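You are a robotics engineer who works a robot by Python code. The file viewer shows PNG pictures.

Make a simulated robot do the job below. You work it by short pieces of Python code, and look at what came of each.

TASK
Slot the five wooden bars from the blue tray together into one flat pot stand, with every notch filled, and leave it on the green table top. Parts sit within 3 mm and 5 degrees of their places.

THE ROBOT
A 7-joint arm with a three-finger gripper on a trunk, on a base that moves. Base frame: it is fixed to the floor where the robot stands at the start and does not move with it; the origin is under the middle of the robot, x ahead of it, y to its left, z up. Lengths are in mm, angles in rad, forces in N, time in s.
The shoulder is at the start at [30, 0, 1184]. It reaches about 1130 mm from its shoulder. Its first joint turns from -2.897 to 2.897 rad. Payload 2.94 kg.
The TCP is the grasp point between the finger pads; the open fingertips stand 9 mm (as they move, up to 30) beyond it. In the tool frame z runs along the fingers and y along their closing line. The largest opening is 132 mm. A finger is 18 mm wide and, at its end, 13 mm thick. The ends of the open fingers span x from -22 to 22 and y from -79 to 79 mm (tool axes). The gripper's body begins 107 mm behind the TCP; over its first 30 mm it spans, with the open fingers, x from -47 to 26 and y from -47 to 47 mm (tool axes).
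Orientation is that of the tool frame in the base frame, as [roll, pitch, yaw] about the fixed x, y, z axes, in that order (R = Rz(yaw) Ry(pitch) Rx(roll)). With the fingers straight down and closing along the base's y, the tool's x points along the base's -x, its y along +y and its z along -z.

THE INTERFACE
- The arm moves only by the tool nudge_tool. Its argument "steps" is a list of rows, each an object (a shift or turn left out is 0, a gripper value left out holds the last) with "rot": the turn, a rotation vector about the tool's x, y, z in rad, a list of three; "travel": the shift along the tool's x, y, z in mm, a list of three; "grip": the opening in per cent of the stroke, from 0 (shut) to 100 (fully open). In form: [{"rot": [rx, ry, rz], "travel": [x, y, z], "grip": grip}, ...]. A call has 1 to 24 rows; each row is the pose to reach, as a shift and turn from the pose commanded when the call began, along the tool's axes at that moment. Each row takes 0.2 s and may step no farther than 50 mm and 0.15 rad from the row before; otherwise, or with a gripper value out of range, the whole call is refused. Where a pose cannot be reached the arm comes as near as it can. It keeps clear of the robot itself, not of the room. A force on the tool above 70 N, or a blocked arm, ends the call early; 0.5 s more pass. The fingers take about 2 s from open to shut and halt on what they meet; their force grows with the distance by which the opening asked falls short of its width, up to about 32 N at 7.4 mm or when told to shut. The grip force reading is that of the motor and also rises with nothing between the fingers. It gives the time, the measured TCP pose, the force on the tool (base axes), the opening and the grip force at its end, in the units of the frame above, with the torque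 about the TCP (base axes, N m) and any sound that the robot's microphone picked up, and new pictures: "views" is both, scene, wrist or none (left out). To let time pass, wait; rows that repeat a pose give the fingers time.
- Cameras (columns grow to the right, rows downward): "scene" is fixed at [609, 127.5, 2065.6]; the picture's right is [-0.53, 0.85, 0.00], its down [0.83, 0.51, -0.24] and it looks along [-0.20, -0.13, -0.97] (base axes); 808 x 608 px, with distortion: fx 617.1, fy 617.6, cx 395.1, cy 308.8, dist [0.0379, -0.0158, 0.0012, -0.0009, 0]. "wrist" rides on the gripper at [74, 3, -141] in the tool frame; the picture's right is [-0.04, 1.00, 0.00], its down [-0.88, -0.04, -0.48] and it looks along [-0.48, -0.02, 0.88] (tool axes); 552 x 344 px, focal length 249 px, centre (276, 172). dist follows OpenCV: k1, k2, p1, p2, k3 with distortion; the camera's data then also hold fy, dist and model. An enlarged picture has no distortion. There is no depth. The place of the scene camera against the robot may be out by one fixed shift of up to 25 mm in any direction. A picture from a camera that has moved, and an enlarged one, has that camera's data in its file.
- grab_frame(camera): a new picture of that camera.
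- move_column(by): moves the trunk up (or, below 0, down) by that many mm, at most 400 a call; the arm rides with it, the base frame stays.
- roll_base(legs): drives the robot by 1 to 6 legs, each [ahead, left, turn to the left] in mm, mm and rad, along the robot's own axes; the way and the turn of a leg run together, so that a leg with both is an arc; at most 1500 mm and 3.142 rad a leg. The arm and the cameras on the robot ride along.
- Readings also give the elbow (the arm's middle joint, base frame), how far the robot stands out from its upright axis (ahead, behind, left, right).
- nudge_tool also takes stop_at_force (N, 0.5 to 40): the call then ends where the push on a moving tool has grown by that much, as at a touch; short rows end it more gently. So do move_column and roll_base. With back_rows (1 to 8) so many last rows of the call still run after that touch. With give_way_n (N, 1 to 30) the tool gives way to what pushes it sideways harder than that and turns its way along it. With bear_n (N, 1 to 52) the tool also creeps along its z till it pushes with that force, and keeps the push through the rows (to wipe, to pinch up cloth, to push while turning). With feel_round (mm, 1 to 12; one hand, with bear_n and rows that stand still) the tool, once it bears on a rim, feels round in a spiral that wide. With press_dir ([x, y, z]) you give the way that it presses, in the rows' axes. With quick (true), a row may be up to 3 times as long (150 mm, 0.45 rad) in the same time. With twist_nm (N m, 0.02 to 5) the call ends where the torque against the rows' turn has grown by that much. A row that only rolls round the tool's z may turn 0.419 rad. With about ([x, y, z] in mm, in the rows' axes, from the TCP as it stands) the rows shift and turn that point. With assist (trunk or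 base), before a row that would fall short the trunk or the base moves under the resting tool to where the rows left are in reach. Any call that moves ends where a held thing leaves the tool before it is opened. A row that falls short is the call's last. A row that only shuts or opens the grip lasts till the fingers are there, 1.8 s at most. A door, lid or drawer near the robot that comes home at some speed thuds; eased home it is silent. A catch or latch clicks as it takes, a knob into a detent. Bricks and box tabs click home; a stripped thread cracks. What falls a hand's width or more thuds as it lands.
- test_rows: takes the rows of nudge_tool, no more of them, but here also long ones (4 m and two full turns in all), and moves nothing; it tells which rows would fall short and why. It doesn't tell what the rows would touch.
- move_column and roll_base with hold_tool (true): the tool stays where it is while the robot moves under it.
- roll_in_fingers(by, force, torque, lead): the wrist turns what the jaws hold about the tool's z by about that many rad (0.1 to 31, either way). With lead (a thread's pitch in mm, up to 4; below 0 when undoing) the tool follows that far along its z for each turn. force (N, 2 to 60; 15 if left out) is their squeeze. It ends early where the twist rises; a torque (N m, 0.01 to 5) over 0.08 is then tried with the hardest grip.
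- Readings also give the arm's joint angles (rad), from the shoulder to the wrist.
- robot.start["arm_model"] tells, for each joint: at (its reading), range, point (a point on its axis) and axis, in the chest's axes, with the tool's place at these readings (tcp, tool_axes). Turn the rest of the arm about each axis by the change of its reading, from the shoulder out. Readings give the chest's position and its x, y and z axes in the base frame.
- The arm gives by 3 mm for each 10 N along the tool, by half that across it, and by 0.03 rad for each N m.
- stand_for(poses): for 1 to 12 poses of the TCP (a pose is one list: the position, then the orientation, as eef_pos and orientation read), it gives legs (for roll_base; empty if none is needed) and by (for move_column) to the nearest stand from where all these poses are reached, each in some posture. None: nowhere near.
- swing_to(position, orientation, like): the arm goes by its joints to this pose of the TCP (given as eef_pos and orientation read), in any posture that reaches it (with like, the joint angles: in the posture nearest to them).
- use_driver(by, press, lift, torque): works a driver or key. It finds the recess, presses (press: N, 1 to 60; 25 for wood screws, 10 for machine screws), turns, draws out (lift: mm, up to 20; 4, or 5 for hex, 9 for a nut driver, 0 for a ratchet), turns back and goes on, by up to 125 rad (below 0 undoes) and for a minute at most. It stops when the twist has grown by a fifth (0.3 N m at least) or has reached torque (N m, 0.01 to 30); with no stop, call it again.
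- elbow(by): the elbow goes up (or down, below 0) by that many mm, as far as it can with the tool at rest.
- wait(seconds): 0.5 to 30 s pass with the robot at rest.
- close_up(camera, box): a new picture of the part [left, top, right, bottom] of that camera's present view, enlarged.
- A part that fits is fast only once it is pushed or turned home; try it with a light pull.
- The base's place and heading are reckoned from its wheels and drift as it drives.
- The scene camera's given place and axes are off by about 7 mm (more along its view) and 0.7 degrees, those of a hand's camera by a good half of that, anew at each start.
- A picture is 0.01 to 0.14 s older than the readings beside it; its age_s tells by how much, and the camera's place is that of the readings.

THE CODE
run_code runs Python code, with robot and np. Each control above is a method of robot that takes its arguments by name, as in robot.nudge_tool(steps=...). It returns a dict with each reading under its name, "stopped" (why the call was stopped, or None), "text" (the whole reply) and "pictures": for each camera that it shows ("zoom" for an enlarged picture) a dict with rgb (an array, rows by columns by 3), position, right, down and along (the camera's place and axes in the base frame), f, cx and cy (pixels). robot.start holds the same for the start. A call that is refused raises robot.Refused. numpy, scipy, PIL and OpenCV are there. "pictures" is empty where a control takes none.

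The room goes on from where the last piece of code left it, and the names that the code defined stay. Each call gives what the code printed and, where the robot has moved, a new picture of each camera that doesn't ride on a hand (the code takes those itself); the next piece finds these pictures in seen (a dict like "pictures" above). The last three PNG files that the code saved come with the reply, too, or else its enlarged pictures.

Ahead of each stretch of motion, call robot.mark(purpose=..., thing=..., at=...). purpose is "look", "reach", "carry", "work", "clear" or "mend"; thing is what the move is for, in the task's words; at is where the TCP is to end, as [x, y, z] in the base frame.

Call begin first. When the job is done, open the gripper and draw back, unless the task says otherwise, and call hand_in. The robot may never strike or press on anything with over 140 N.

Request:
begin()

```text
The code runs in /workdir/runs/start0.
clock: 0.0
eef_pos: [307.0, -361.4, 1093.5]
orientation: [3.14, -0.002, -3.141]
ft_force: [-1.1, -0.1, 0.2]
moment: [0.01, 0.05, 0.03]
width: 131.9
gripper_force: 0.0
joint angles: [0.922, -0.051, 0.435, 1.892, 0.002, 0.866, -0.922]
elbow: [98.7, -87.7, 1597.3]
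trunk travel left (down, up): [-248.0, 292.0]
robot x, y, heading: [-0.5, 1.5, -0.001]
stands out: [371.0, 270.0, 271.0, 450.0]
chest position: [3.5, -2.2, 1182.9]
chest axes: [[1.0, 0.0, -0.0023], [0.0, 1.0, 0.0013], [0.0023, -0.0013, 1.0]]
at 0 s; pictures: scene
```

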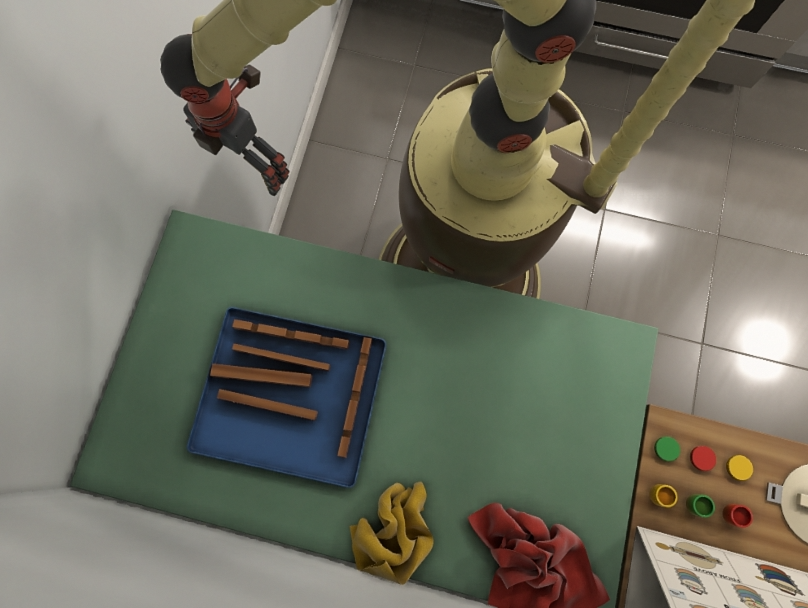

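```python
print(robot.start.keys())
print({k:v for k,v in robot.start.items() if k not in('pictures',)})
r=robot.close_up(camera="scene", box=[180,295,400,495])
print(r['text'])
z=r['pictures']['zoom']; print({k:v for k,v in z.items() if k!='rgb'}, z['rgb'].shape)
r2=robot.grab_frame(camera="wrist")
from PIL import Image
Image.fromarray(z['rgb']).save('a.png')
Image.fromarray(r2['pictures']['wrist']['rgb']).save('b.png')
```

```text
dict_keys(['stopped', 'text', 'clock', 'eef_pos', 'orientation', 'ft_force', 'moment', 'width', 'gripper_force', 'joint angles', 'elbow', 'trunk travel left (down, up)', 'robot x, y, heading', 'stands out', 'chest position', 'chest axes', 'pictures', 'arm_model'])
{'stopped': None, 'text': 'clock: 0.0\neef_pos: [307.0, -361.4, 1093.5]\norientation: [3.14, -0.002, -3.141]\nft_force: [-1.1, -0.1, 0.2]\nmoment: [0.01, 0.05, 0.03]\nwidth: 131.9\ngripper_force: 0.0\njoint angles: [0.922, -0.051, 0.435, 1.892, 0.002, 0.866, -0.922]\nelbow: [98.7, -87.7, 1597.3]\ntrunk travel left (down, up): [-248.0, 292.0]\nrobot x, y, heading: [-0.5, 1.5, -0.001]\nstands out: [371.0, 270.0, 271.0, 450.0]\nchest position: [3.5, -2.2, 1182.9]\nchest axes: [[1.0, 0.0, -0.0023], [0.0, 1.0, 0.0013], [0.0023, -0.0013, 1.0]]', 'clock': 0.0, 'eef_pos': [307.0, -361.4, 1093.5], 'orientation': [3.14, -0.002, -3.141], 'ft_force': [-1.1, -0.1, 0.2], 'moment': [0.01, 0.05, 0.03], 'width': 131.9, 'gripper_force': 0.0, 'joint angles': [0.922, -0.051, 0.435, 1.892, 0.002, 0.866, -0.922], 'elbow': [98.7, -87.7, 1597.3], 'trunk travel left (down, up)': [-248.0, 292.0], 'robot x, y, heading': [-0.5, 1.5, -0.001], 'stands out': [371.0, 270.0, 271.0, 450.0], 'chest position': [3.5, -2.2, 1182.9], 'chest axes': [[1.0, 0.0, -0.0023], [0.0, 1.0, 0.0013], [0.0023, -0.0013, 1.0]], 'arm_model':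 {'at': [0.92136, -0.05009, 0.43406, 1.89124, 0.00087, 0.86551, -0.92206], 'range': [[-2.86234, 2.86234], [-1.46608, 2.05949], [-0.45379, 1.65806], [0.03491, 2.56563], [-2.86234, 2.86234], [-2.00713, 2.00713], [-3.00197, 3.00197]], 'point': [[27.7, 1.3, -176.9], [27.3, 1.6, 1.1], [20.1, 10.8, 224.4], [93.6, -86.3, 416.5], [170.8, -188.0, 362.9], [300.6, -358.7, 181.7], [300.8, -358.8, 111.7]], 'axis': [[0.0023, -0.0013, -1.0], [0.7965, 0.6047, 0.001], [0.7965, 0.6047, 0.001], [0.7965, 0.6047, 0.001], [0.4623, -0.6078, -0.6457], [0.7968, 0.6042, 0.0017], [0.0035, -0.0017, -1.0]], 'slides': [False, False, False, False, False, False, False], 'tcp': [301.5, -359.1, -86.3], 'tool_axes': [[-1.0, -0.0001, -0.0035], [0.0, 1.0, -0.0017], [0.0035, -0.0017, -1.0]]}}
3.06 times; it has an f, cx and cy of its own
{'position': array([ 609. ,  127.5, 2065.6]), 'right': array([-0.5262,  0.8503,  0.    ]), 'down': array([ 0.826 ,  0.5112, -0.2377]), 'along': array([-0.2021, -0.1251, -0.9713]), 'f': 1889.1, 'cx': 723.9, 'cy': 42.1, 'age_s': 0.039} (609, 808, 3)
at 0 s; pictures: a.png, b.png
```

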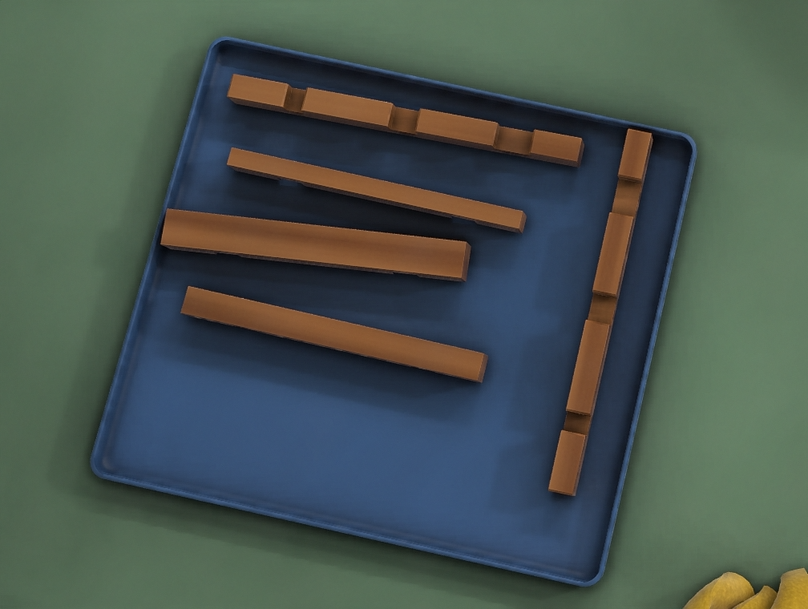

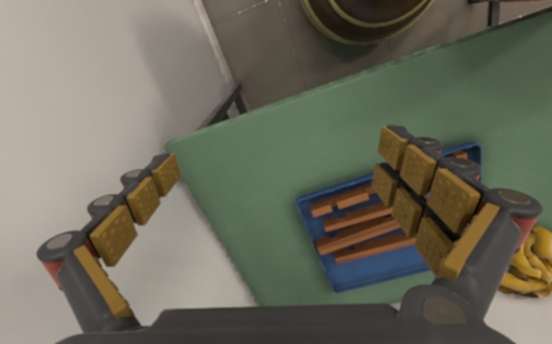

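```python
import pickle
Z={}
def cu(name,box,cam="scene"):
    r=robot.close_up(camera=cam, box=box)
    z=r['pictures']['zoom']; Z[name]=z
    Image.fromarray(z['rgb']).save(name+'.png')
    print(name,{k:v for k,v in z.items() if k!='rgb'}, z['rgb'].shape)
    return z
cu('s1',[222,295,356,396])
cu('s2',[200,340,334,441])
cu('s3',[270,330,444,461])
W0=r2['pictures']['wrist']; print({k:v for k,v in W0.items() if k!='rgb'})
S0=robot.start['pictures']['scene']; print({k:v for k,v in S0.items() if k!='rgb'})
```

```text
s1 {'position': array([ 609. ,  127.5, 2065.6]), 'right': array([-0.5262,  0.8503,  0.    ]), 'down': array([ 0.826 ,  0.5112, -0.2377]), 'along': array([-0.2021, -0.1251, -0.9713]), 'f': 3729.6, 'cx': 1043.0, 'cy': 83.2, 'age_s': 0.039} (609, 808, 3)
s2 {'position': array([ 609. ,  127.5, 2065.6]), 'right': array([-0.5262,  0.8503,  0.    ]), 'down': array([ 0.826 ,  0.5112, -0.2377]), 'along': array([-0.2021, -0.1251, -0.9713]), 'f': 3732.7, 'cx': 1175.4, 'cy': -187.5, 'age_s': 0.039} (609, 808, 3)
s3 {'position': array([ 609. ,  127.5, 2065.6]), 'right': array([-0.5262,  0.8503,  0.    ]), 'down': array([ 0.826 ,  0.5112, -0.2377]), 'along': array([-0.2021, -0.1251, -0.9713]), 'f': 2870.6, 'cx': 580.4, 'cy': -97.0, 'age_s': 0.039} (609, 808, 3)
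{'position': array([ 231.4, -358.9, 1233.8]), 'right': array([4.200e-02, 9.992e-01, 2.000e-04]), 'down': array([ 0.8793, -0.037 ,  0.4748]), 'along': array([ 0.4744, -0.0198, -0.88  ]), 'f': 248.8, 'cx': 276.0, 'cy': 172.0, 'age_s': 0.038}
{'position': array([ 609. ,  127.5, 2065.6]), 'right': array([-0.5262,  0.8503,  0.    ]), 'down': array([ 0.826 ,  0.5112, -0.2377]), 'along': array([-0.2021, -0.1251, -0.9713]), 'f': 617.1, 'cx': 395.1, 'cy': 308.8, 'fy': 617.6, 'dist': array([ 0.0379, -0.0158,  0.0012, -0.0009,  0.    ]), 'model': 'radial', 'age_s': 0.039}
at 0 s; pictures: s1.png, s2.png, s3.png
```

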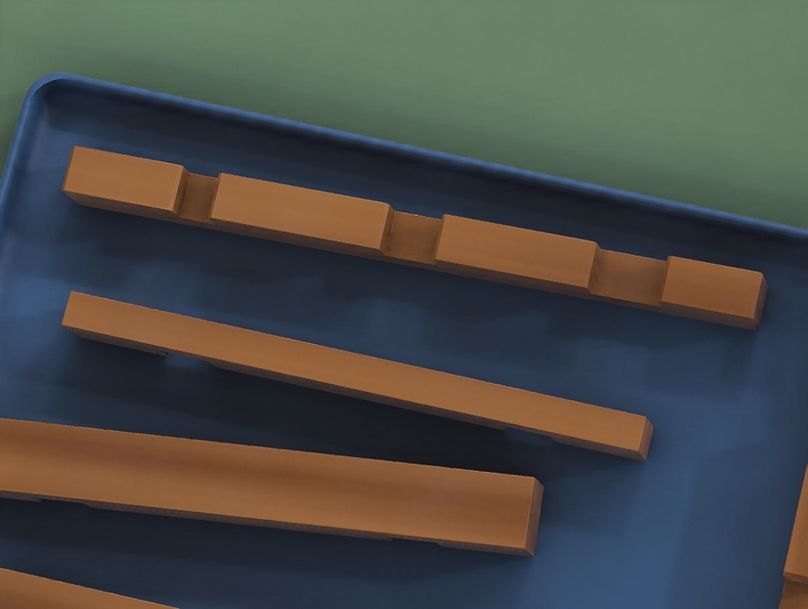

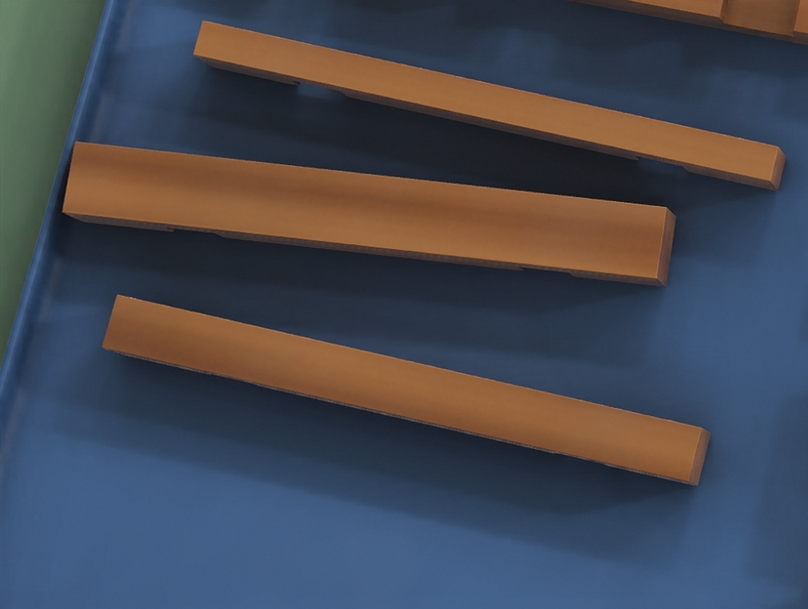

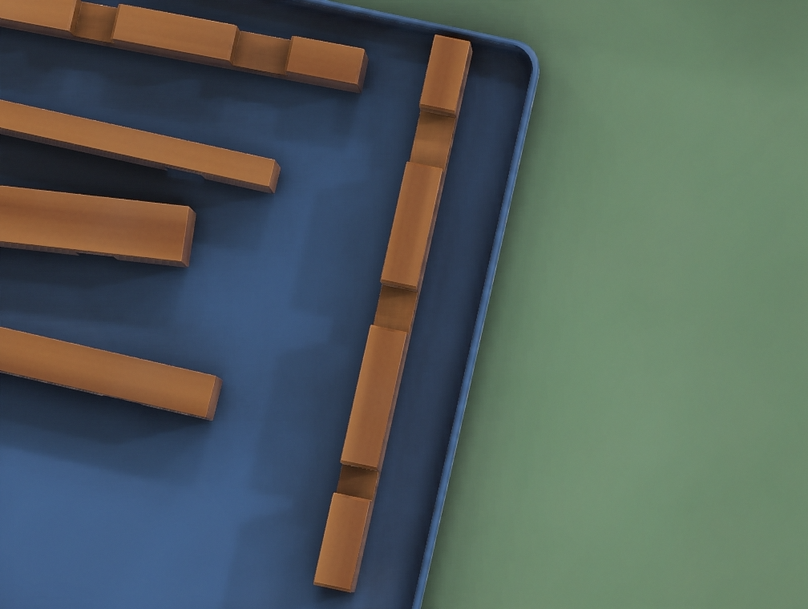

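```python
cu('w1',[280,130,500,300],'wrist')
cu('w2',[290,170,400,280],'wrist')
cu('w3',[140,90,280,190],'wrist')
```

```text
w1 {'position': array([ 231.4, -358.9, 1233.8]), 'right': array([4.200e-02, 9.992e-01, 2.000e-04]), 'down': array([ 0.8793, -0.037 ,  0.4748]), 'along': array([ 0.4744, -0.0198, -0.88  ]), 'f': 503.5, 'cx': 45.3, 'cy': 85.0, 'age_s': 0.038} (344, 552, 3)
w2 {'position': array([ 231.4, -358.9, 1233.8]), 'right': array([4.200e-02, 9.992e-01, 2.000e-04]), 'down': array([ 0.8793, -0.037 ,  0.4748]), 'along': array([ 0.4744, -0.0198, -0.88  ]), 'f': 778.1, 'cx': 60.2, 'cy': 6.3, 'age_s': 0.038} (344, 552, 3)
w3 {'position': array([ 231.4, -358.9, 1233.8]), 'right': array([4.200e-02, 9.992e-01, 2.000e-04]), 'down': array([ 0.8793, -0.037 ,  0.4748]), 'along': array([ 0.4744, -0.0198, -0.88  ]), 'f': 855.9, 'cx': 503.0, 'cy': 282.1, 'age_s': 0.038} (344, 552, 3)
at 0 s; pictures: w1.png, w2.png, w3.png
```

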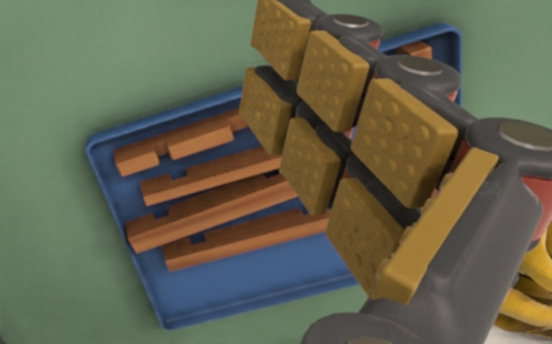

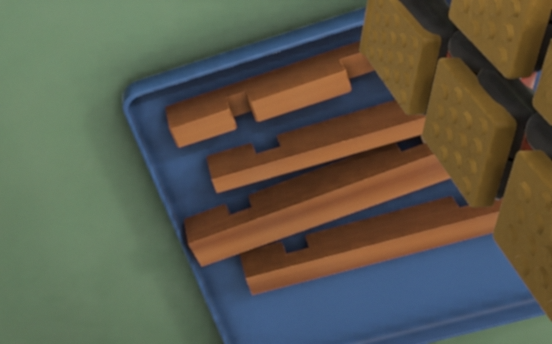

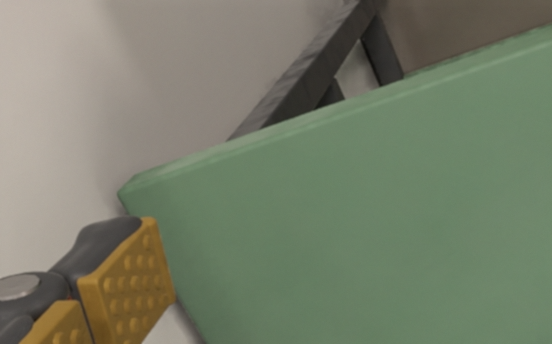

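```python
import cv2
from scipy.spatial.transform import Rotation as Rot
def ray(c,u,v):
    if 'dist' in c:
        K=np.array([[c['f'],0,c['cx']],[0,c['fy'],c['cy']],[0,0,1]])
        x,y=cv2.undistortPoints(np.array([[[u,v]]],float),K,np.array(c['dist']))[0,0]
    else:
        x=(u-c['cx'])/c['f']; y=(v-c['cy'])/c['f']
    d=np.array(c['right'])*x+np.array(c['down'])*y+np.array(c['along'])
    return np.array(c['position'],float), d/np.linalg.norm(d)
def atz(c,u,v,z):
    o,d=ray(c,u,v); return o+d*(z-o[2])/d[2]
def proj(c,P):
    P=np.atleast_2d(P)-np.array(c['position'])
    x=P@np.array(c['right']);y=P@np.array(c['down']);z=P@np.array(c['along'])
    x=x/z;y=y/z
    if 'dist' in c:
        k1,k2,p1,p2,k3=c['dist'];r2=x*x+y*y;k=1+k1*r2+k2*r2*r2
        x,y=x*k+2*p1*x*y+p2*(r2+2*x*x),y*k+p1*(r2+2*y*y)+2*p2*x*y
    return np.stack([x*c['f']+c['cx'],y*c.get('fy',c['f'])+c['cy']],1)
def tri(*obs):
    A=np.zeros((3,3));b=np.zeros(3);R=[ray(*o) for o in obs]
    for o,d in R:
        M=np.eye(3)-np.outer(d,d);A+=M;b+=M@o
    p=np.linalg.solve(A,b)
    return p,[np.linalg.norm(np.cross(p-o,d)) for o,d in R]
np.set_printoptions(precision=2,suppress=True,linewidth=150)
print('table corner',tri((S0,172,210),(Z['w3'],120,196)))
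print('A top corners',tri((Z['s1'],74,147),(Z['w2'],170,127)),tri((Z['s1'],63,190),(Z['w2'],179,147)))
print('thin',tri((Z['s1'],70,291),(Z['w2'],214,179)),tri((Z['s1'],62,324),(Z['w2'],220,192)))
print('wide',tri((Z['s2'],75,142),(Z['w2'],190,242)),tri((Z['s2'],63,212),(Z['w2'],202,266)))
print('mid',tri((Z['s2'],117,295),(Z['w2'],246,279)),tri((Z['s2'],103,347),(Z['w2'],253,294)))
print('tray',tri((Z['s1'],40,78),(Z['w2'],126,100)))
```

```text
table corner (array([ 409.96, -581.49,  780.24]), [np.float64(3.4399585869527005), np.float64(3.4399585869527374)])
A top corners (array([ 543.66, -300.81,  825.91]), [np.float64(0.4003178516915821), np.float64(0.4003178516915745)]) (array([ 558.1 , -294.67,  828.45]), [np.float64(0.15702773479280627), np.float64(0.15702773479280802)])
thin (array([ 585.01, -271.27,  830.42]), [np.float64(0.8220413900864585), np.float64(0.8220413900865631)]) (array([ 595.66, -266.79,  831.37]), [np.float64(0.7573336007342667), np.float64(0.7573336007344703)])
wide (array([ 641.37, -284.36,  830.07]), [np.float64(0.17018849994567853), np.float64(0.1701884999455457)]) (array([ 662.89, -274.43,  831.59]), [np.float64(1.1213871571390055), np.float64(1.1213871571391334)])
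mid (array([ 675.74, -242.56,  833.09]), [np.float64(0.9841560732216197), np.float64(0.984156073221538)]) (array([ 691.96, -236.42,  832.73]), [np.float64(0.7556992132431274), np.float64(0.7556992132431225)])
tray (array([ 529.2 , -328.67,  814.64]), [np.float64(0.5648732585080047), np.float64(0.5648732585079923)])
at 0 s; pictures: none, as the robot has not moved
```

```python
def ortho(c,center,ang,z,size=(300,300),s=4):
    # image with u along direction ang, v = along ang-90deg (view from above)
    e1=np.array([np.cos(ang),np.sin(ang),0]);e2=np.array([np.sin(ang),-np.cos(ang),0])
    w,h=int(size[0]*s),int(size[1]*s)
    uu,vv=np.meshgrid((np.arange(w)-w/2)/s,(np.arange(h)-h/2)/s)
    P=np.array([center[0],center[1],z])+uu.reshape(-1,1)*e1+vv.reshape(-1,1)*e2
    q=proj(c,P).astype(np.float32)
    return cv2.remap(c['rgb'],q[:,0].reshape(h,w),q[:,1].reshape(h,w),cv2.INTER_CUBIC)
zt=830
def bar(c,pts,z=zt,name=''):
    P=np.array([atz(c,u,v,z) for u,v in pts])[:,:2]
    a=(P[0]+P[1])/2;b=(P[2]+P[3])/2
    d=b-a;L=np.linalg.norm(d);d/=L
    n=np.array([-d[1],d[0]])
    print(name,'c',(a+b)/2,'L %.1f'%L,'W %.1f %.1f'%(abs((P[0]-P[1])@n),abs((P[2]-P[3])@n)),'ang %.2f'%np.degrees(np.arctan2(d[1],d[0])))
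    return (a+b)/2,d
cA,dA=bar(Z['s1'],[(74,147),(63,190),(763,272),(753,317)],name='A')
print([round((atz(Z['s1'],u,v,zt)[:2]-cA)@dA,1) for u,v in [(183,166),(220,173),(390,204),(444,214),(598,242),(669,256)]])
cB,dB=bar(Z['s3'],[(314,584),(350,590),(435,35),(470,40)],name='B')
print([round((atz(Z['s3'],u,v,zt)[:2]-cB)@dB,1) for u,v in [(334,492),(341,461),(371,325),(380,283),(408,162),(419,107)]])
cT,dT=bar(Z['s2'],[(202,21),(194,54),(779,147),(771,181)],name='thin')
cW,dW=bar(Z['s2'],[(75,142),(63,212),(668,207),(657,279)],name='wide')
cM,dM=bar(Z['s2'],[(117,295),(103,347),(703,427),(691,482)],name='mid')
T=Z['s1']
z0=r['pictures']['zoom']
print('tray',[atz(z0,u,v,815) for u,v in [(213,33),(700,137),(600,590),(87,473)]])
print('table',[atz(S0,u,v,800) for u,v in [(172,210),(657,327),(619,604),(69,487)]])
print('cloth',[atz(S0,u,v,800) for u,v in [(420,481),(383,490),(485,504),(520,510)]])
cu('s4',[290,325,424,426]);cu('s5',[280,370,414,471])
```

```text
A c [ 507.87 -185.84] L 238.6 W 15.2 15.7 ang 111.27
[np.float64(-81.3), np.float64(-68.4), np.float64(-9.3), np.float64(9.4), np.float64(62.6), np.float64(87.2)]
B c [545.18  -6.13] L 239.1 W 15.3 15.5 ang -159.82
[np.float64(-81.3), np.float64(-68.2), np.float64(-9.8), np.float64(8.4), np.float64(62.0), np.float64(86.5)]
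thin c [ 557.69 -175.72] L 199.5 W 11.4 11.6 ang 109.38
wide c [ 609.06 -188.97] L 199.5 W 23.5 24.1 ang 115.42
mid c [ 650.82 -145.24] L 199.7 W 17.4 18.1 ang 109.17
tray [array([ 526.8 , -333.37,  815.  ]), array([413.19, -12.64, 815.  ]), array([695.53,  88.3 , 815.  ]), array([ 808.65, -232.45,  815.  ])]
table [array([ 413.  , -566.74,  800.  ]), array([ 91.18, 449.36, 800.  ]), array([607.71, 619.65, 800.  ]), array([ 983.17, -387.8 ,  800.  ])]
cloth [array([616.48, 189.9 , 800.  ]), array([669.15, 136.88, 800.  ]), array([586.32, 319.87, 800.  ]), array([559.95, 383.06, 800.  ])]
s4 {'position': array([ 609. ,  127.5, 2065.6]), 'right': array([-0.53,  0.85,  0.  ]), 'down': array([ 0.83,  0.51, -0.24]), 'along': array([-0.2 , -0.13, -0.97]), 'f': 3726.5, 'cx': 633.6, 'cy': -97.0, 'age_s': 0.039} (609, 808, 3)
s5 {'position': array([ 609. ,  127.5, 2065.6]), 'right': array([-0.53,  0.85,  0.  ]), 'down': array([ 0.83,  0.51, -0.24]), 'along': array([-0.2 , -0.13, -0.97]), 'f': 3728.7, 'cx': 693.8, 'cy': -367.8, 'age_s': 0.039} (609, 808, 3)
at 0 s; pictures: s4.png, s5.png
```

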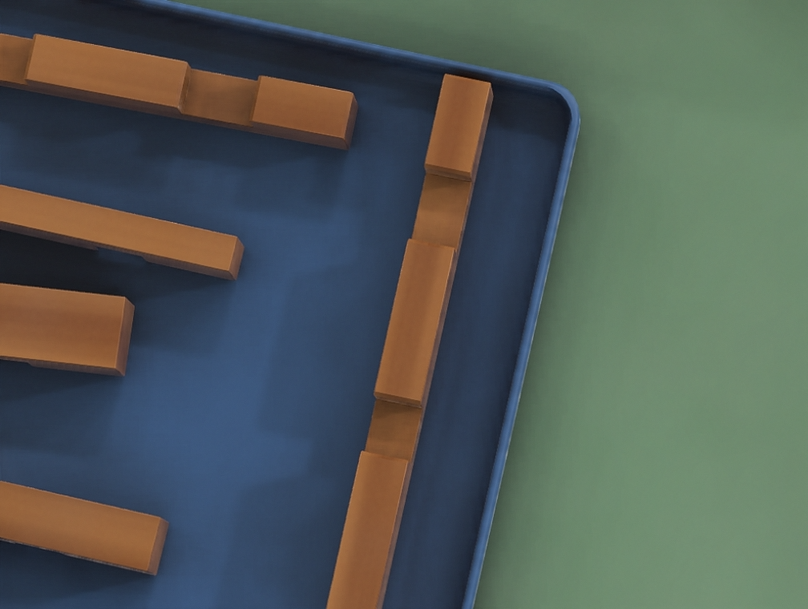

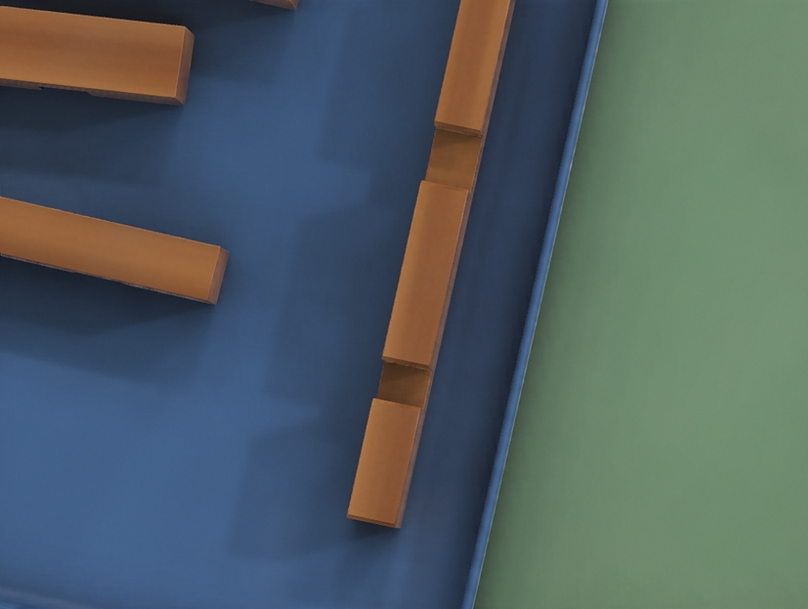

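```python
def Rdown(deg):
    a=np.radians(deg);x=np.array([np.cos(a),np.sin(a),0]);z=np.array([0,0,-1.]);return np.stack([x,np.cross(z,x),z],1)
def Rof(r): return Rot.from_euler('xyz',r['orientation']).as_matrix()
def yawof(R): return np.degrees(np.arctan2(R[1,0],R[0,0]))%360
class St: pass
C=St(); C.p=np.array(robot.start['eef_pos'],float); C.R=Rof(robot.start); C.g=100.
LOG=[]
def rows_from(poses):
    rows=[]
    for p,R,g in poses:
        row={'travel':[float(x) for x in C.R.T@(p-C.p)],'rot':[float(x) for x in Rot.from_matrix(C.R.T@R).as_rotvec()]}
        if g is not None: row['grip']=float(g)
        rows.append(row)
    return rows
def show(r):
    R=Rof(r)
    print('t',r['clock'],'pos',r['eef_pos'],'cmd',C.p,'yaw %.2f cmd %.2f'%(yawof(R),yawof(C.R)),'zax',np.round(R[:2,2]*1000,1),'F',r['ft_force'],'M',r['moment'],'w',r['width'],'gf',r['gripper_force'],'stopped',r['stopped'])
def run(poses,**kw):
    r=robot.nudge_tool(steps=rows_from(poses),**kw)
    if r['stopped'] is None:
        C.p=np.array(poses[-1][0],float);C.R=poses[-1][1]
    else:
        C.p=np.array(r['eef_pos'],float);print(r['text'])
    LOG.append((C.p.copy(),C.R.copy(),{k:v for k,v in r.items() if k!='pictures'}))
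    show(r);return r
def path(vias,R1=None,g=None,vmax=38,blend=30,rspan=(0,1),gspan=(0,1),n=None,wmax=0.13):
    P=[C.p.copy()]+[np.array(v,float) for v in vias]
    pts=[P[0]]
    for i in range(1,len(P)-1):
        a=P[i-1]-P[i];b=P[i+1]-P[i]
        la=min(blend*(1 if abs(a[2])>0.8*np.linalg.norm(a) else 2.5),np.linalg.norm(a)*0.5);lb=min(blend*(1 if abs(b[2])>0.8*np.linalg.norm(b) else 2.5),np.linalg.norm(b)*0.5)
        p0=P[i]+a/np.linalg.norm(a)*la;p2=P[i]+b/np.linalg.norm(b)*lb
        for t in np.linspace(0,1,20): pts.append((1-t)**2*p0+2*t*(1-t)*P[i]+t*t*p2)
    pts.append(P[-1]);pts=np.array(pts)
    s=np.r_[0,np.cumsum(np.linalg.norm(np.diff(pts,axis=0),axis=1)+1e-9)]
    R1=C.R if R1 is None else R1
    rv=Rot.from_matrix(C.R.T@R1).as_rotvec()
    sm=lambda x:(lambda y:y*y*(3-2*y))(np.clip(x,0,1))
    for N in ([n] if n else range(2,25)):
        t=np.arange(N+1)/N;f=sm(t)
        fr=np.clip((f-rspan[0])/(rspan[1]-rspan[0]),0,1)
        if np.diff(f).max()*s[-1]<=vmax and np.diff(fr).max()*np.linalg.norm(rv)<=wmax: break
    out=[]
    for k in range(1,N+1):
        p=np.array([np.interp(f[k]*s[-1],s,pts[:,j]) for j in range(3)])
        gg=None if g is None or t[k]<gspan[0] else g
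        out.append((p,C.R@Rot.from_rotvec(rv*fr[k]).as_matrix(),gg))
    return out
gA=cA+35*dA
tgt=[gA[0],gA[1],925]
ps=path([tgt],Rdown(111.3),g=23)
print(len(ps), robot.test_rows(steps=rows_from(ps))['text'])
for nm,p,y in [('placeA',[423,110,835],200),('placeB',[385,218,835],200),('cross',[366,150,835],110),('cross2',[507,201,835],110),('pickM',[651,-145,835],110)]:
    print(nm,robot.test_rows(steps=rows_from([(np.array(tgt),Rdown(111),None),(np.array(p,float),Rdown(y),None)]))['text'])
robot.mark(purpose="reach",thing="first long wooden bar",at=[float(gA[0]),float(gA[1]),840.])
r=run(ps,views='wrist')
print(r['text'])
W1=r['pictures']['wrist'];r_W1=r
Image.fromarray(W1['rgb']).resize((1104,688),Image.LANCZOS).save('a.png')
```

```text
14 every row is in reach
placeA every row is in reach
placeB every row is in reach
cross every row is in reach
cross2 every row is in reach
pickM every row is in reach
t 4.0 pos [493.7, -152.9, 927.7] cmd [ 495.17 -153.22  925.  ] yaw 111.50 cmd 111.30 zax [2.6 3.2] F [-0.4, 0.2, 0.1] M [0.0, -0.01, -0.01] w 30.4 gf 0.1 stopped None
clock: 4.0
eef_pos: [493.7, -152.9, 927.7]
orientation: [3.138, -0.002, 1.946]
ft_force: [-0.4, 0.2, 0.1]
moment: [0.0, -0.01, -0.01]
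width: 30.4
gripper_force: 0.1
joint angles: [0.323, 0.204, 0.593, 1.798, 0.009, 0.541, 0.864]
elbow: [249.9, -76.2, 1528.5]
joints allow a turn about the tool's z of: [2.094, -3.84]
trunk travel left (down, up): [-248.0, 292.0]
robot x, y, heading: [-0.5, 1.5, -0.001]
stands out: [556.0, 270.0, 273.0, 270.0]
chest position: [4.8, 0.8, 1183.2]
chest axes: [[1.0, 0.0, -0.0039], [0.0, 1.0, 0.0002], [0.0039, -0.0002, 1.0]]
at 4 s; pictures: scene, a.png
```

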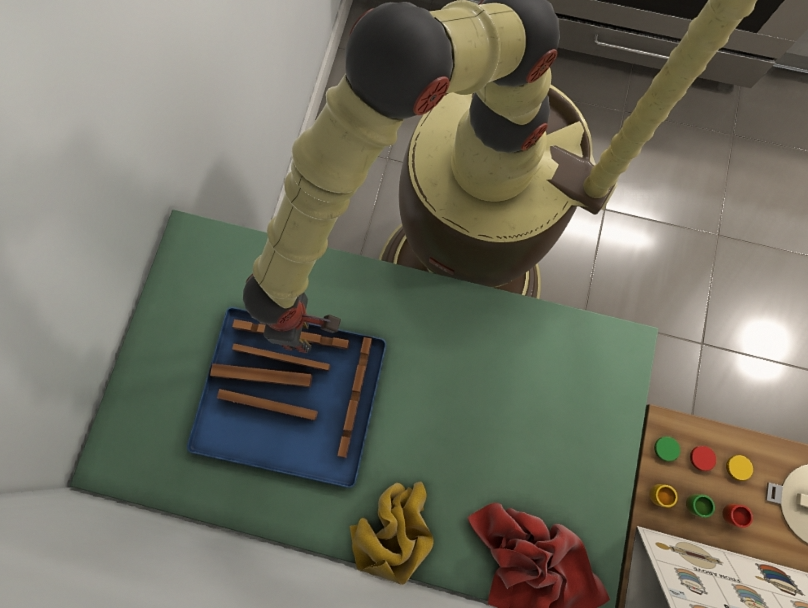

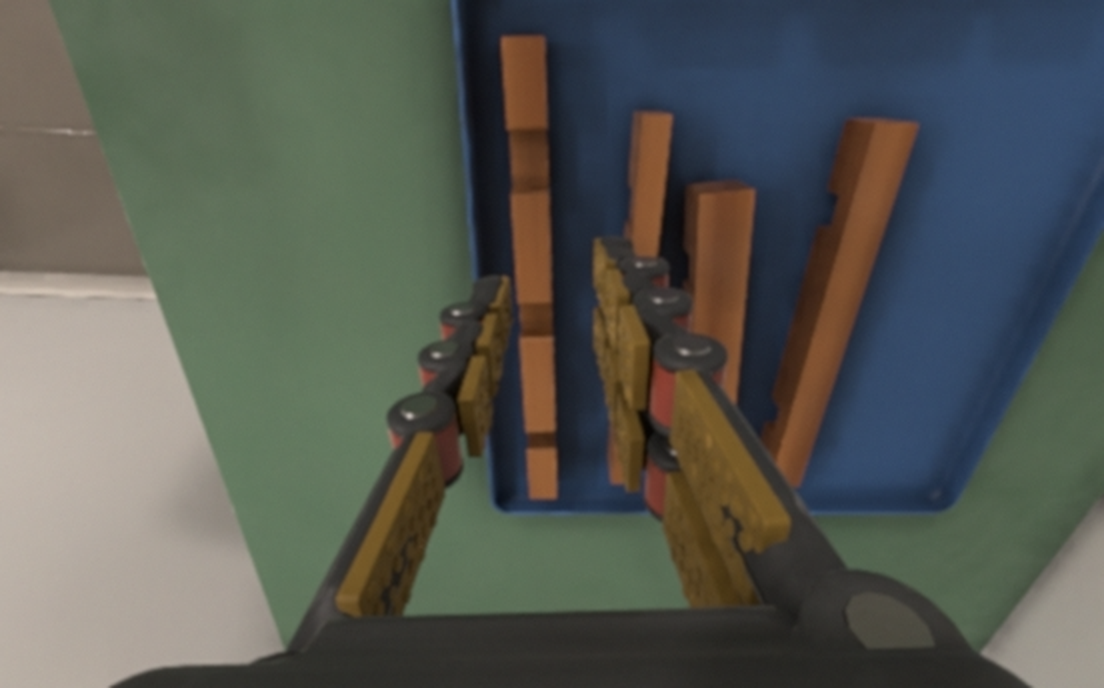

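```python
def mosaic(cam,box,zoom=4):
    Wd,Hd=(552,344) if cam=='wrist' else (808,608)
    tw,th=Wd/zoom,Hd/zoom
    l,t,rr,b=box
    nx=max(1,int(np.ceil((rr-l-4)/(tw-4))));ny=max(1,int(np.ceil((b-t-4)/(th-4))))
    tiles=[]
    for y in np.linspace(t,b-th,ny):
        for x in np.linspace(l,rr-tw,nx):
            tiles.append(robot.close_up(camera=cam,box=[float(x),float(y),float(x+tw),float(y+th)])['pictures']['zoom'])
    f=np.mean([z['f'] for z in tiles])
    x0=min(-z['cx']/z['f'] for z in tiles);x1=max((z['rgb'].shape[1]-z['cx'])/z['f'] for z in tiles)
    y0=min(-z['cy']/z['f'] for z in tiles);y1=max((z['rgb'].shape[0]-z['cy'])/z['f'] for z in tiles)
    w,h=int((x1-x0)*f),int((y1-y0)*f)
    acc=np.zeros((h,w,3),np.float32);ws=np.zeros((h,w),np.float32)
    cx,cy=-x0*f-0.5,-y0*f-0.5
    for z in tiles:
        k=z['f']/f
        M=np.array([[k,0,z['cx']-0.5-k*cx],[0,k,z['cy']-0.5-k*cy]])
        hh,ww=z['rgb'].shape[:2]
        wt=np.minimum.outer(np.minimum(np.arange(hh),np.arange(hh)[::-1]),np.minimum(np.arange(ww),np.arange(ww)[::-1])).clip(0,20).astype(np.float32)+0.01
        wi=cv2.warpAffine(wt,M,(w,h),flags=cv2.INTER_LINEAR|cv2.WARP_INVERSE_MAP)
        acc+=cv2.warpAffine(z['rgb'].astype(np.float32),M,(w,h),flags=cv2.INTER_CUBIC|cv2.WARP_INVERSE_MAP,borderMode=cv2.BORDER_REPLICATE)*wi[...,None];ws+=wi
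    z=tiles[0]
    return {'rgb':(acc/np.maximum(ws,1e-6)[...,None]).clip(0,255).astype(np.uint8),'f':f,'cx':cx,'cy':cy,**{k:z[k] for k in('position','right','down','along')}}
def save(c,name,crop=None,scale=1):
    im=Image.fromarray(c['rgb'] if isinstance(c,dict) else c)
    if crop: im=im.crop(crop)
    if scale!=1: im=im.resize((int(im.width*scale),int(im.height*scale)),Image.LANCZOS)
    im.save(name+'.png')
import time
t0=time.time()
MW1=mosaic('wrist',[200,0,470,260],4);print(MW1['rgb'].shape,time.time()-t0)
MS1=mosaic('scene',[235,280,369,381],6)
save(MW1,'a');save(MS1,'b',(100,100,700,500),2)
z=cu('c',[225,52,317,109],'wrist')
```

```text
(1040, 1080, 3) 5.271226644515991
c {'position': array([ 468.8,  -82.7, 1067. ]), 'right': array([0.94, 0.33, 0.  ]), 'down': array([ 0.29, -0.83,  0.47]), 'along': array([ 0.16, -0.45, -0.88]), 'f': 1492.9, 'cx': 306.0, 'cy': 721.0, 'age_s': 0.02} (344, 552, 3)
at 4 s; pictures: a.png, b.png, c.png
```

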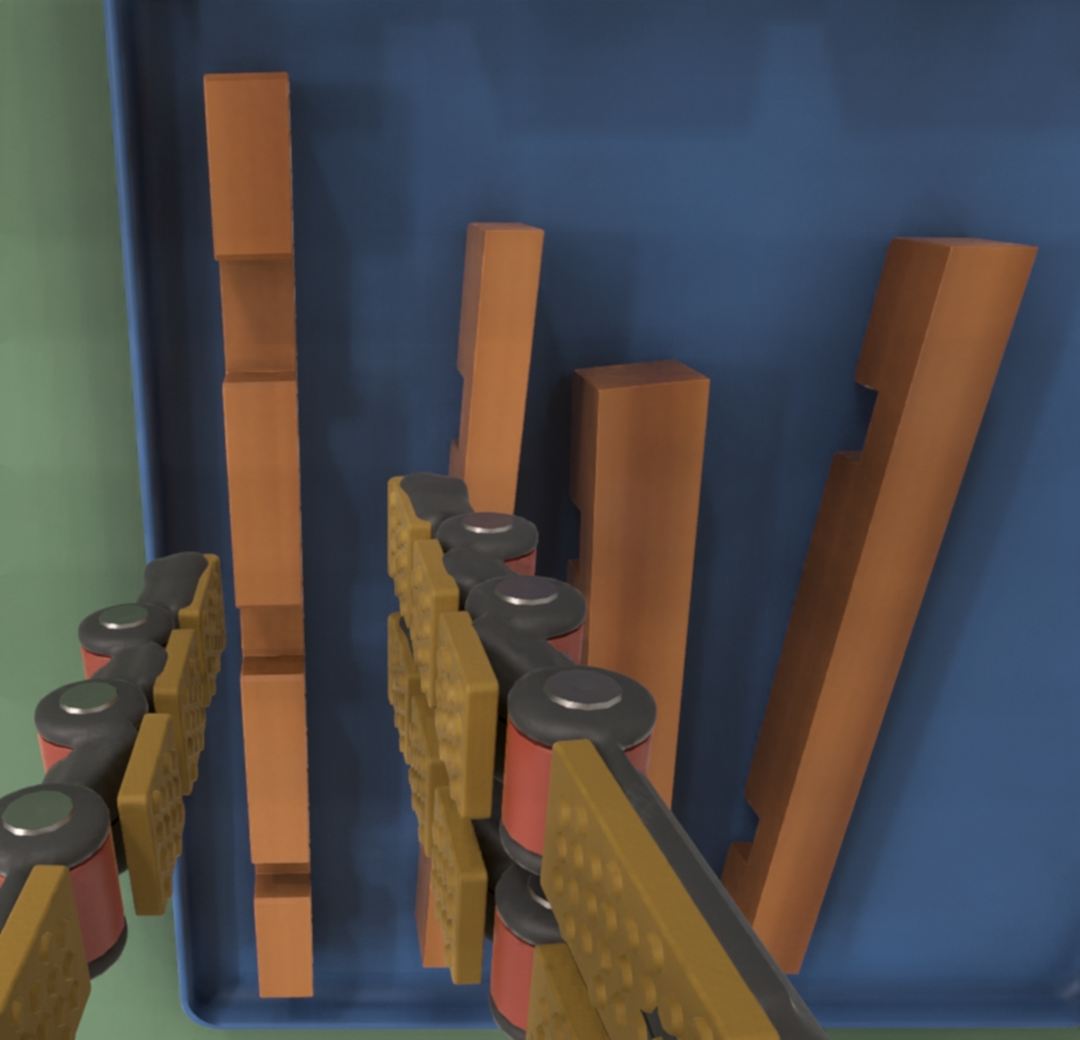

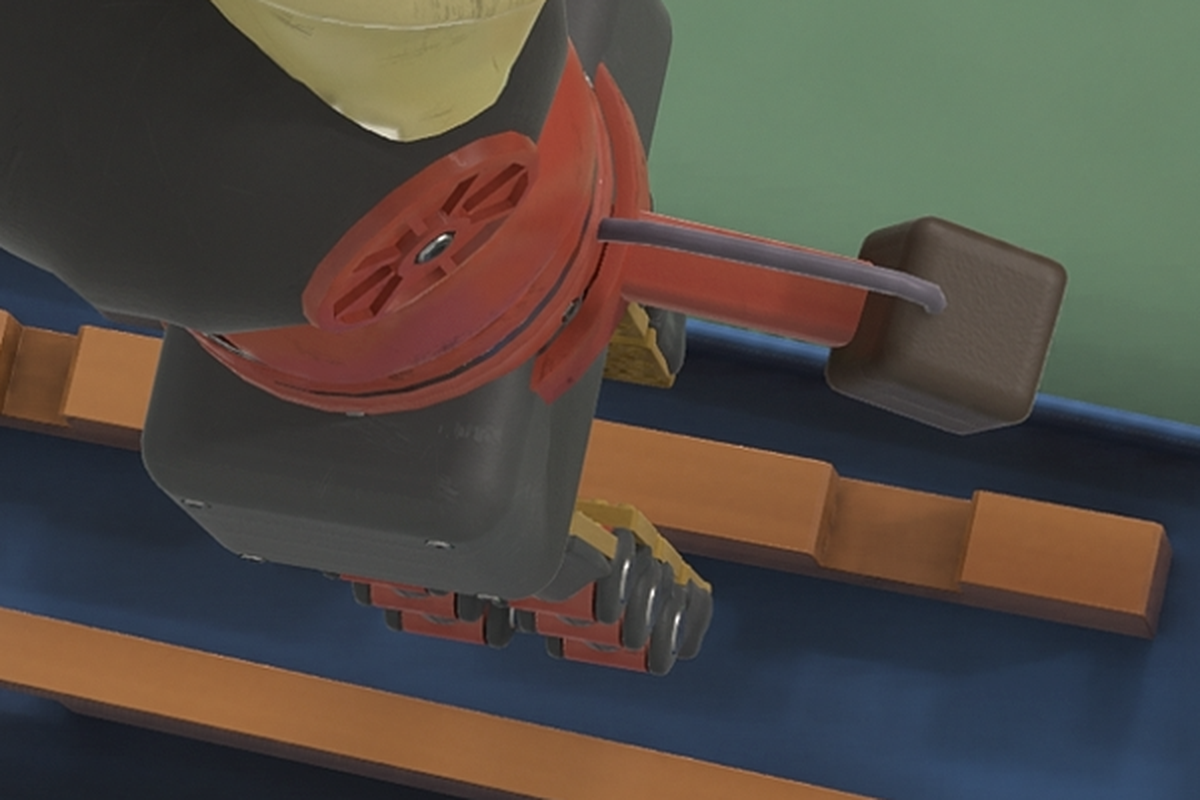

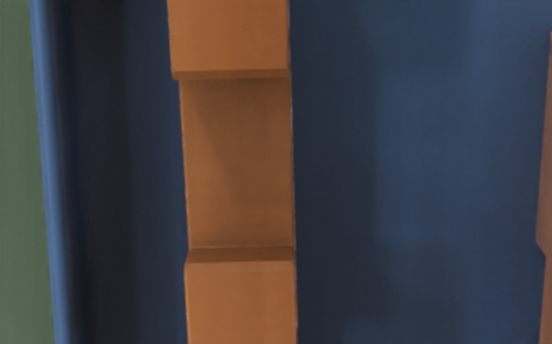

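```python
from scipy.optimize import least_squares
from scipy.ndimage import map_coordinates, gaussian_filter1d
# rough numbers first
for z in (815,820,825,830):
    bar(MW1,[(260,997),(313,995),(204,79),(289,77)],z,'A %d'%z)
print(tri((MW1,260,997),(Z['w2'],170,127)),tri((MW1,313,995),(Z['w2'],179,147)))
# mid bar side face
for zt_ in (820,826):
    a=atz(MW1,948,245,zt_);b=atz(MW1,755,935,zt_);d=(b-a)/np.linalg.norm(b-a);n=np.cross(d,[0,0,1])
    for u,v in [(893,239),(855,382),(877,392),(862,451),(834,454),(747,804),(759,818),(753,841),(731,844),(735,974)]:
        o,dd=ray(MW1,u,v);p=o+dd*((a-o)@n)/(dd@n);print(zt_,(u,v),round((p-a)@d,1),round(p[2]-zt_,1))
def toolcam(c,r):
    R=Rof(r);p=np.array(r['eef_pos'])
    o=dict(c);o['position']=R.T@(np.array(c['position'])-p)
    for k in('right','down','along'):o[k]=R.T@np.array(c[k])
    return o
tc=toolcam(MW1,r_W1);print({k:np.round(tc[k],4).tolist() for k in('position','right','down','along')})
tc0=toolcam(W0,robot.start);print({k:np.round(tc0[k],4).tolist() for k in('position','right','down','along')})
for u,v,x in [(219,556,9),(226,672,-9),(389,479,22),(390,620,-4)]:
    o,d=ray(tc,u,v);print(o+d*(x-o[0])/d[0],o+d*(28-o[2])/d[2])
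```

```text
A 815 c [ 500.45 -200.08] L 270.7 W 18.3 18.4 ang 110.50
A 820 c [ 499.82 -197.75] L 265.3 W 18.0 18.0 ang 110.50
A 825 c [ 499.19 -195.42] L 259.9 W 17.6 17.7 ang 110.50
A 830 c [ 498.56 -193.09] L 254.6 W 17.2 17.3 ang 110.50
(array([ 531.27, -302.97,  842.41]), [np.float64(0.4307632832400325), np.float64(0.43076328324014235)]) (array([ 546.6 , -296.84,  842.73]), [np.float64(0.10178248455382331), np.float64(0.10178248455377488)])
820 (893, 239) 0.4 -23.7
820 (855, 382) 35.3 -24.4
820 (877, 392) 35.5 -12.8
820 (862, 451) 50.6 -12.5
820 (834, 454) 54.9 -25.8
820 (747, 804) 171.7 -24.9
820 (759, 818) 170.7 -15.6
820 (753, 841) 179.8 -15.5
820 (731, 844) 190.9 -28.6
820 (735, 974) 228.2 -5.2
826 (893, 239) 0.4 -23.1
826 (855, 382) 34.4 -23.8
826 (877, 392) 34.6 -12.5
826 (862, 451) 49.3 -12.2
826 (834, 454) 53.6 -25.2
826 (747, 804) 167.5 -24.2
826 (759, 818) 166.5 -15.2
826 (753, 841) 175.5 -15.2
826 (731, 844) 186.3 -27.9
826 (735, 974) 222.6 -5.1
{'position': [74.7198, 3.0578, -139.1408], 'right': [-0.0413, 0.9992, 0.0013], 'down': [-0.8788, -0.0357, -0.4759], 'along': [-0.4754, -0.0209, 0.8795]}
{'position': [75.879, 2.768, -140.1443], 'right': [-0.0426, 0.9992, 0.0013], 'down': [-0.8783, -0.0368, -0.4766], 'along': [-0.4761, -0.0215, 0.879]}
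[  9.   -15.59  34.9 ] [ 11.6  -14.86  28.  ]
[ -9.   -14.86  22.78] [-11.7  -15.43  28.  ]
[22.   16.01 35.94] [24.39 15.42 28.  ]
[-4.   15.89 32.01] [-2.16 15.59 28.  ]
at 4 s; pictures: none, as the robot has not moved
```

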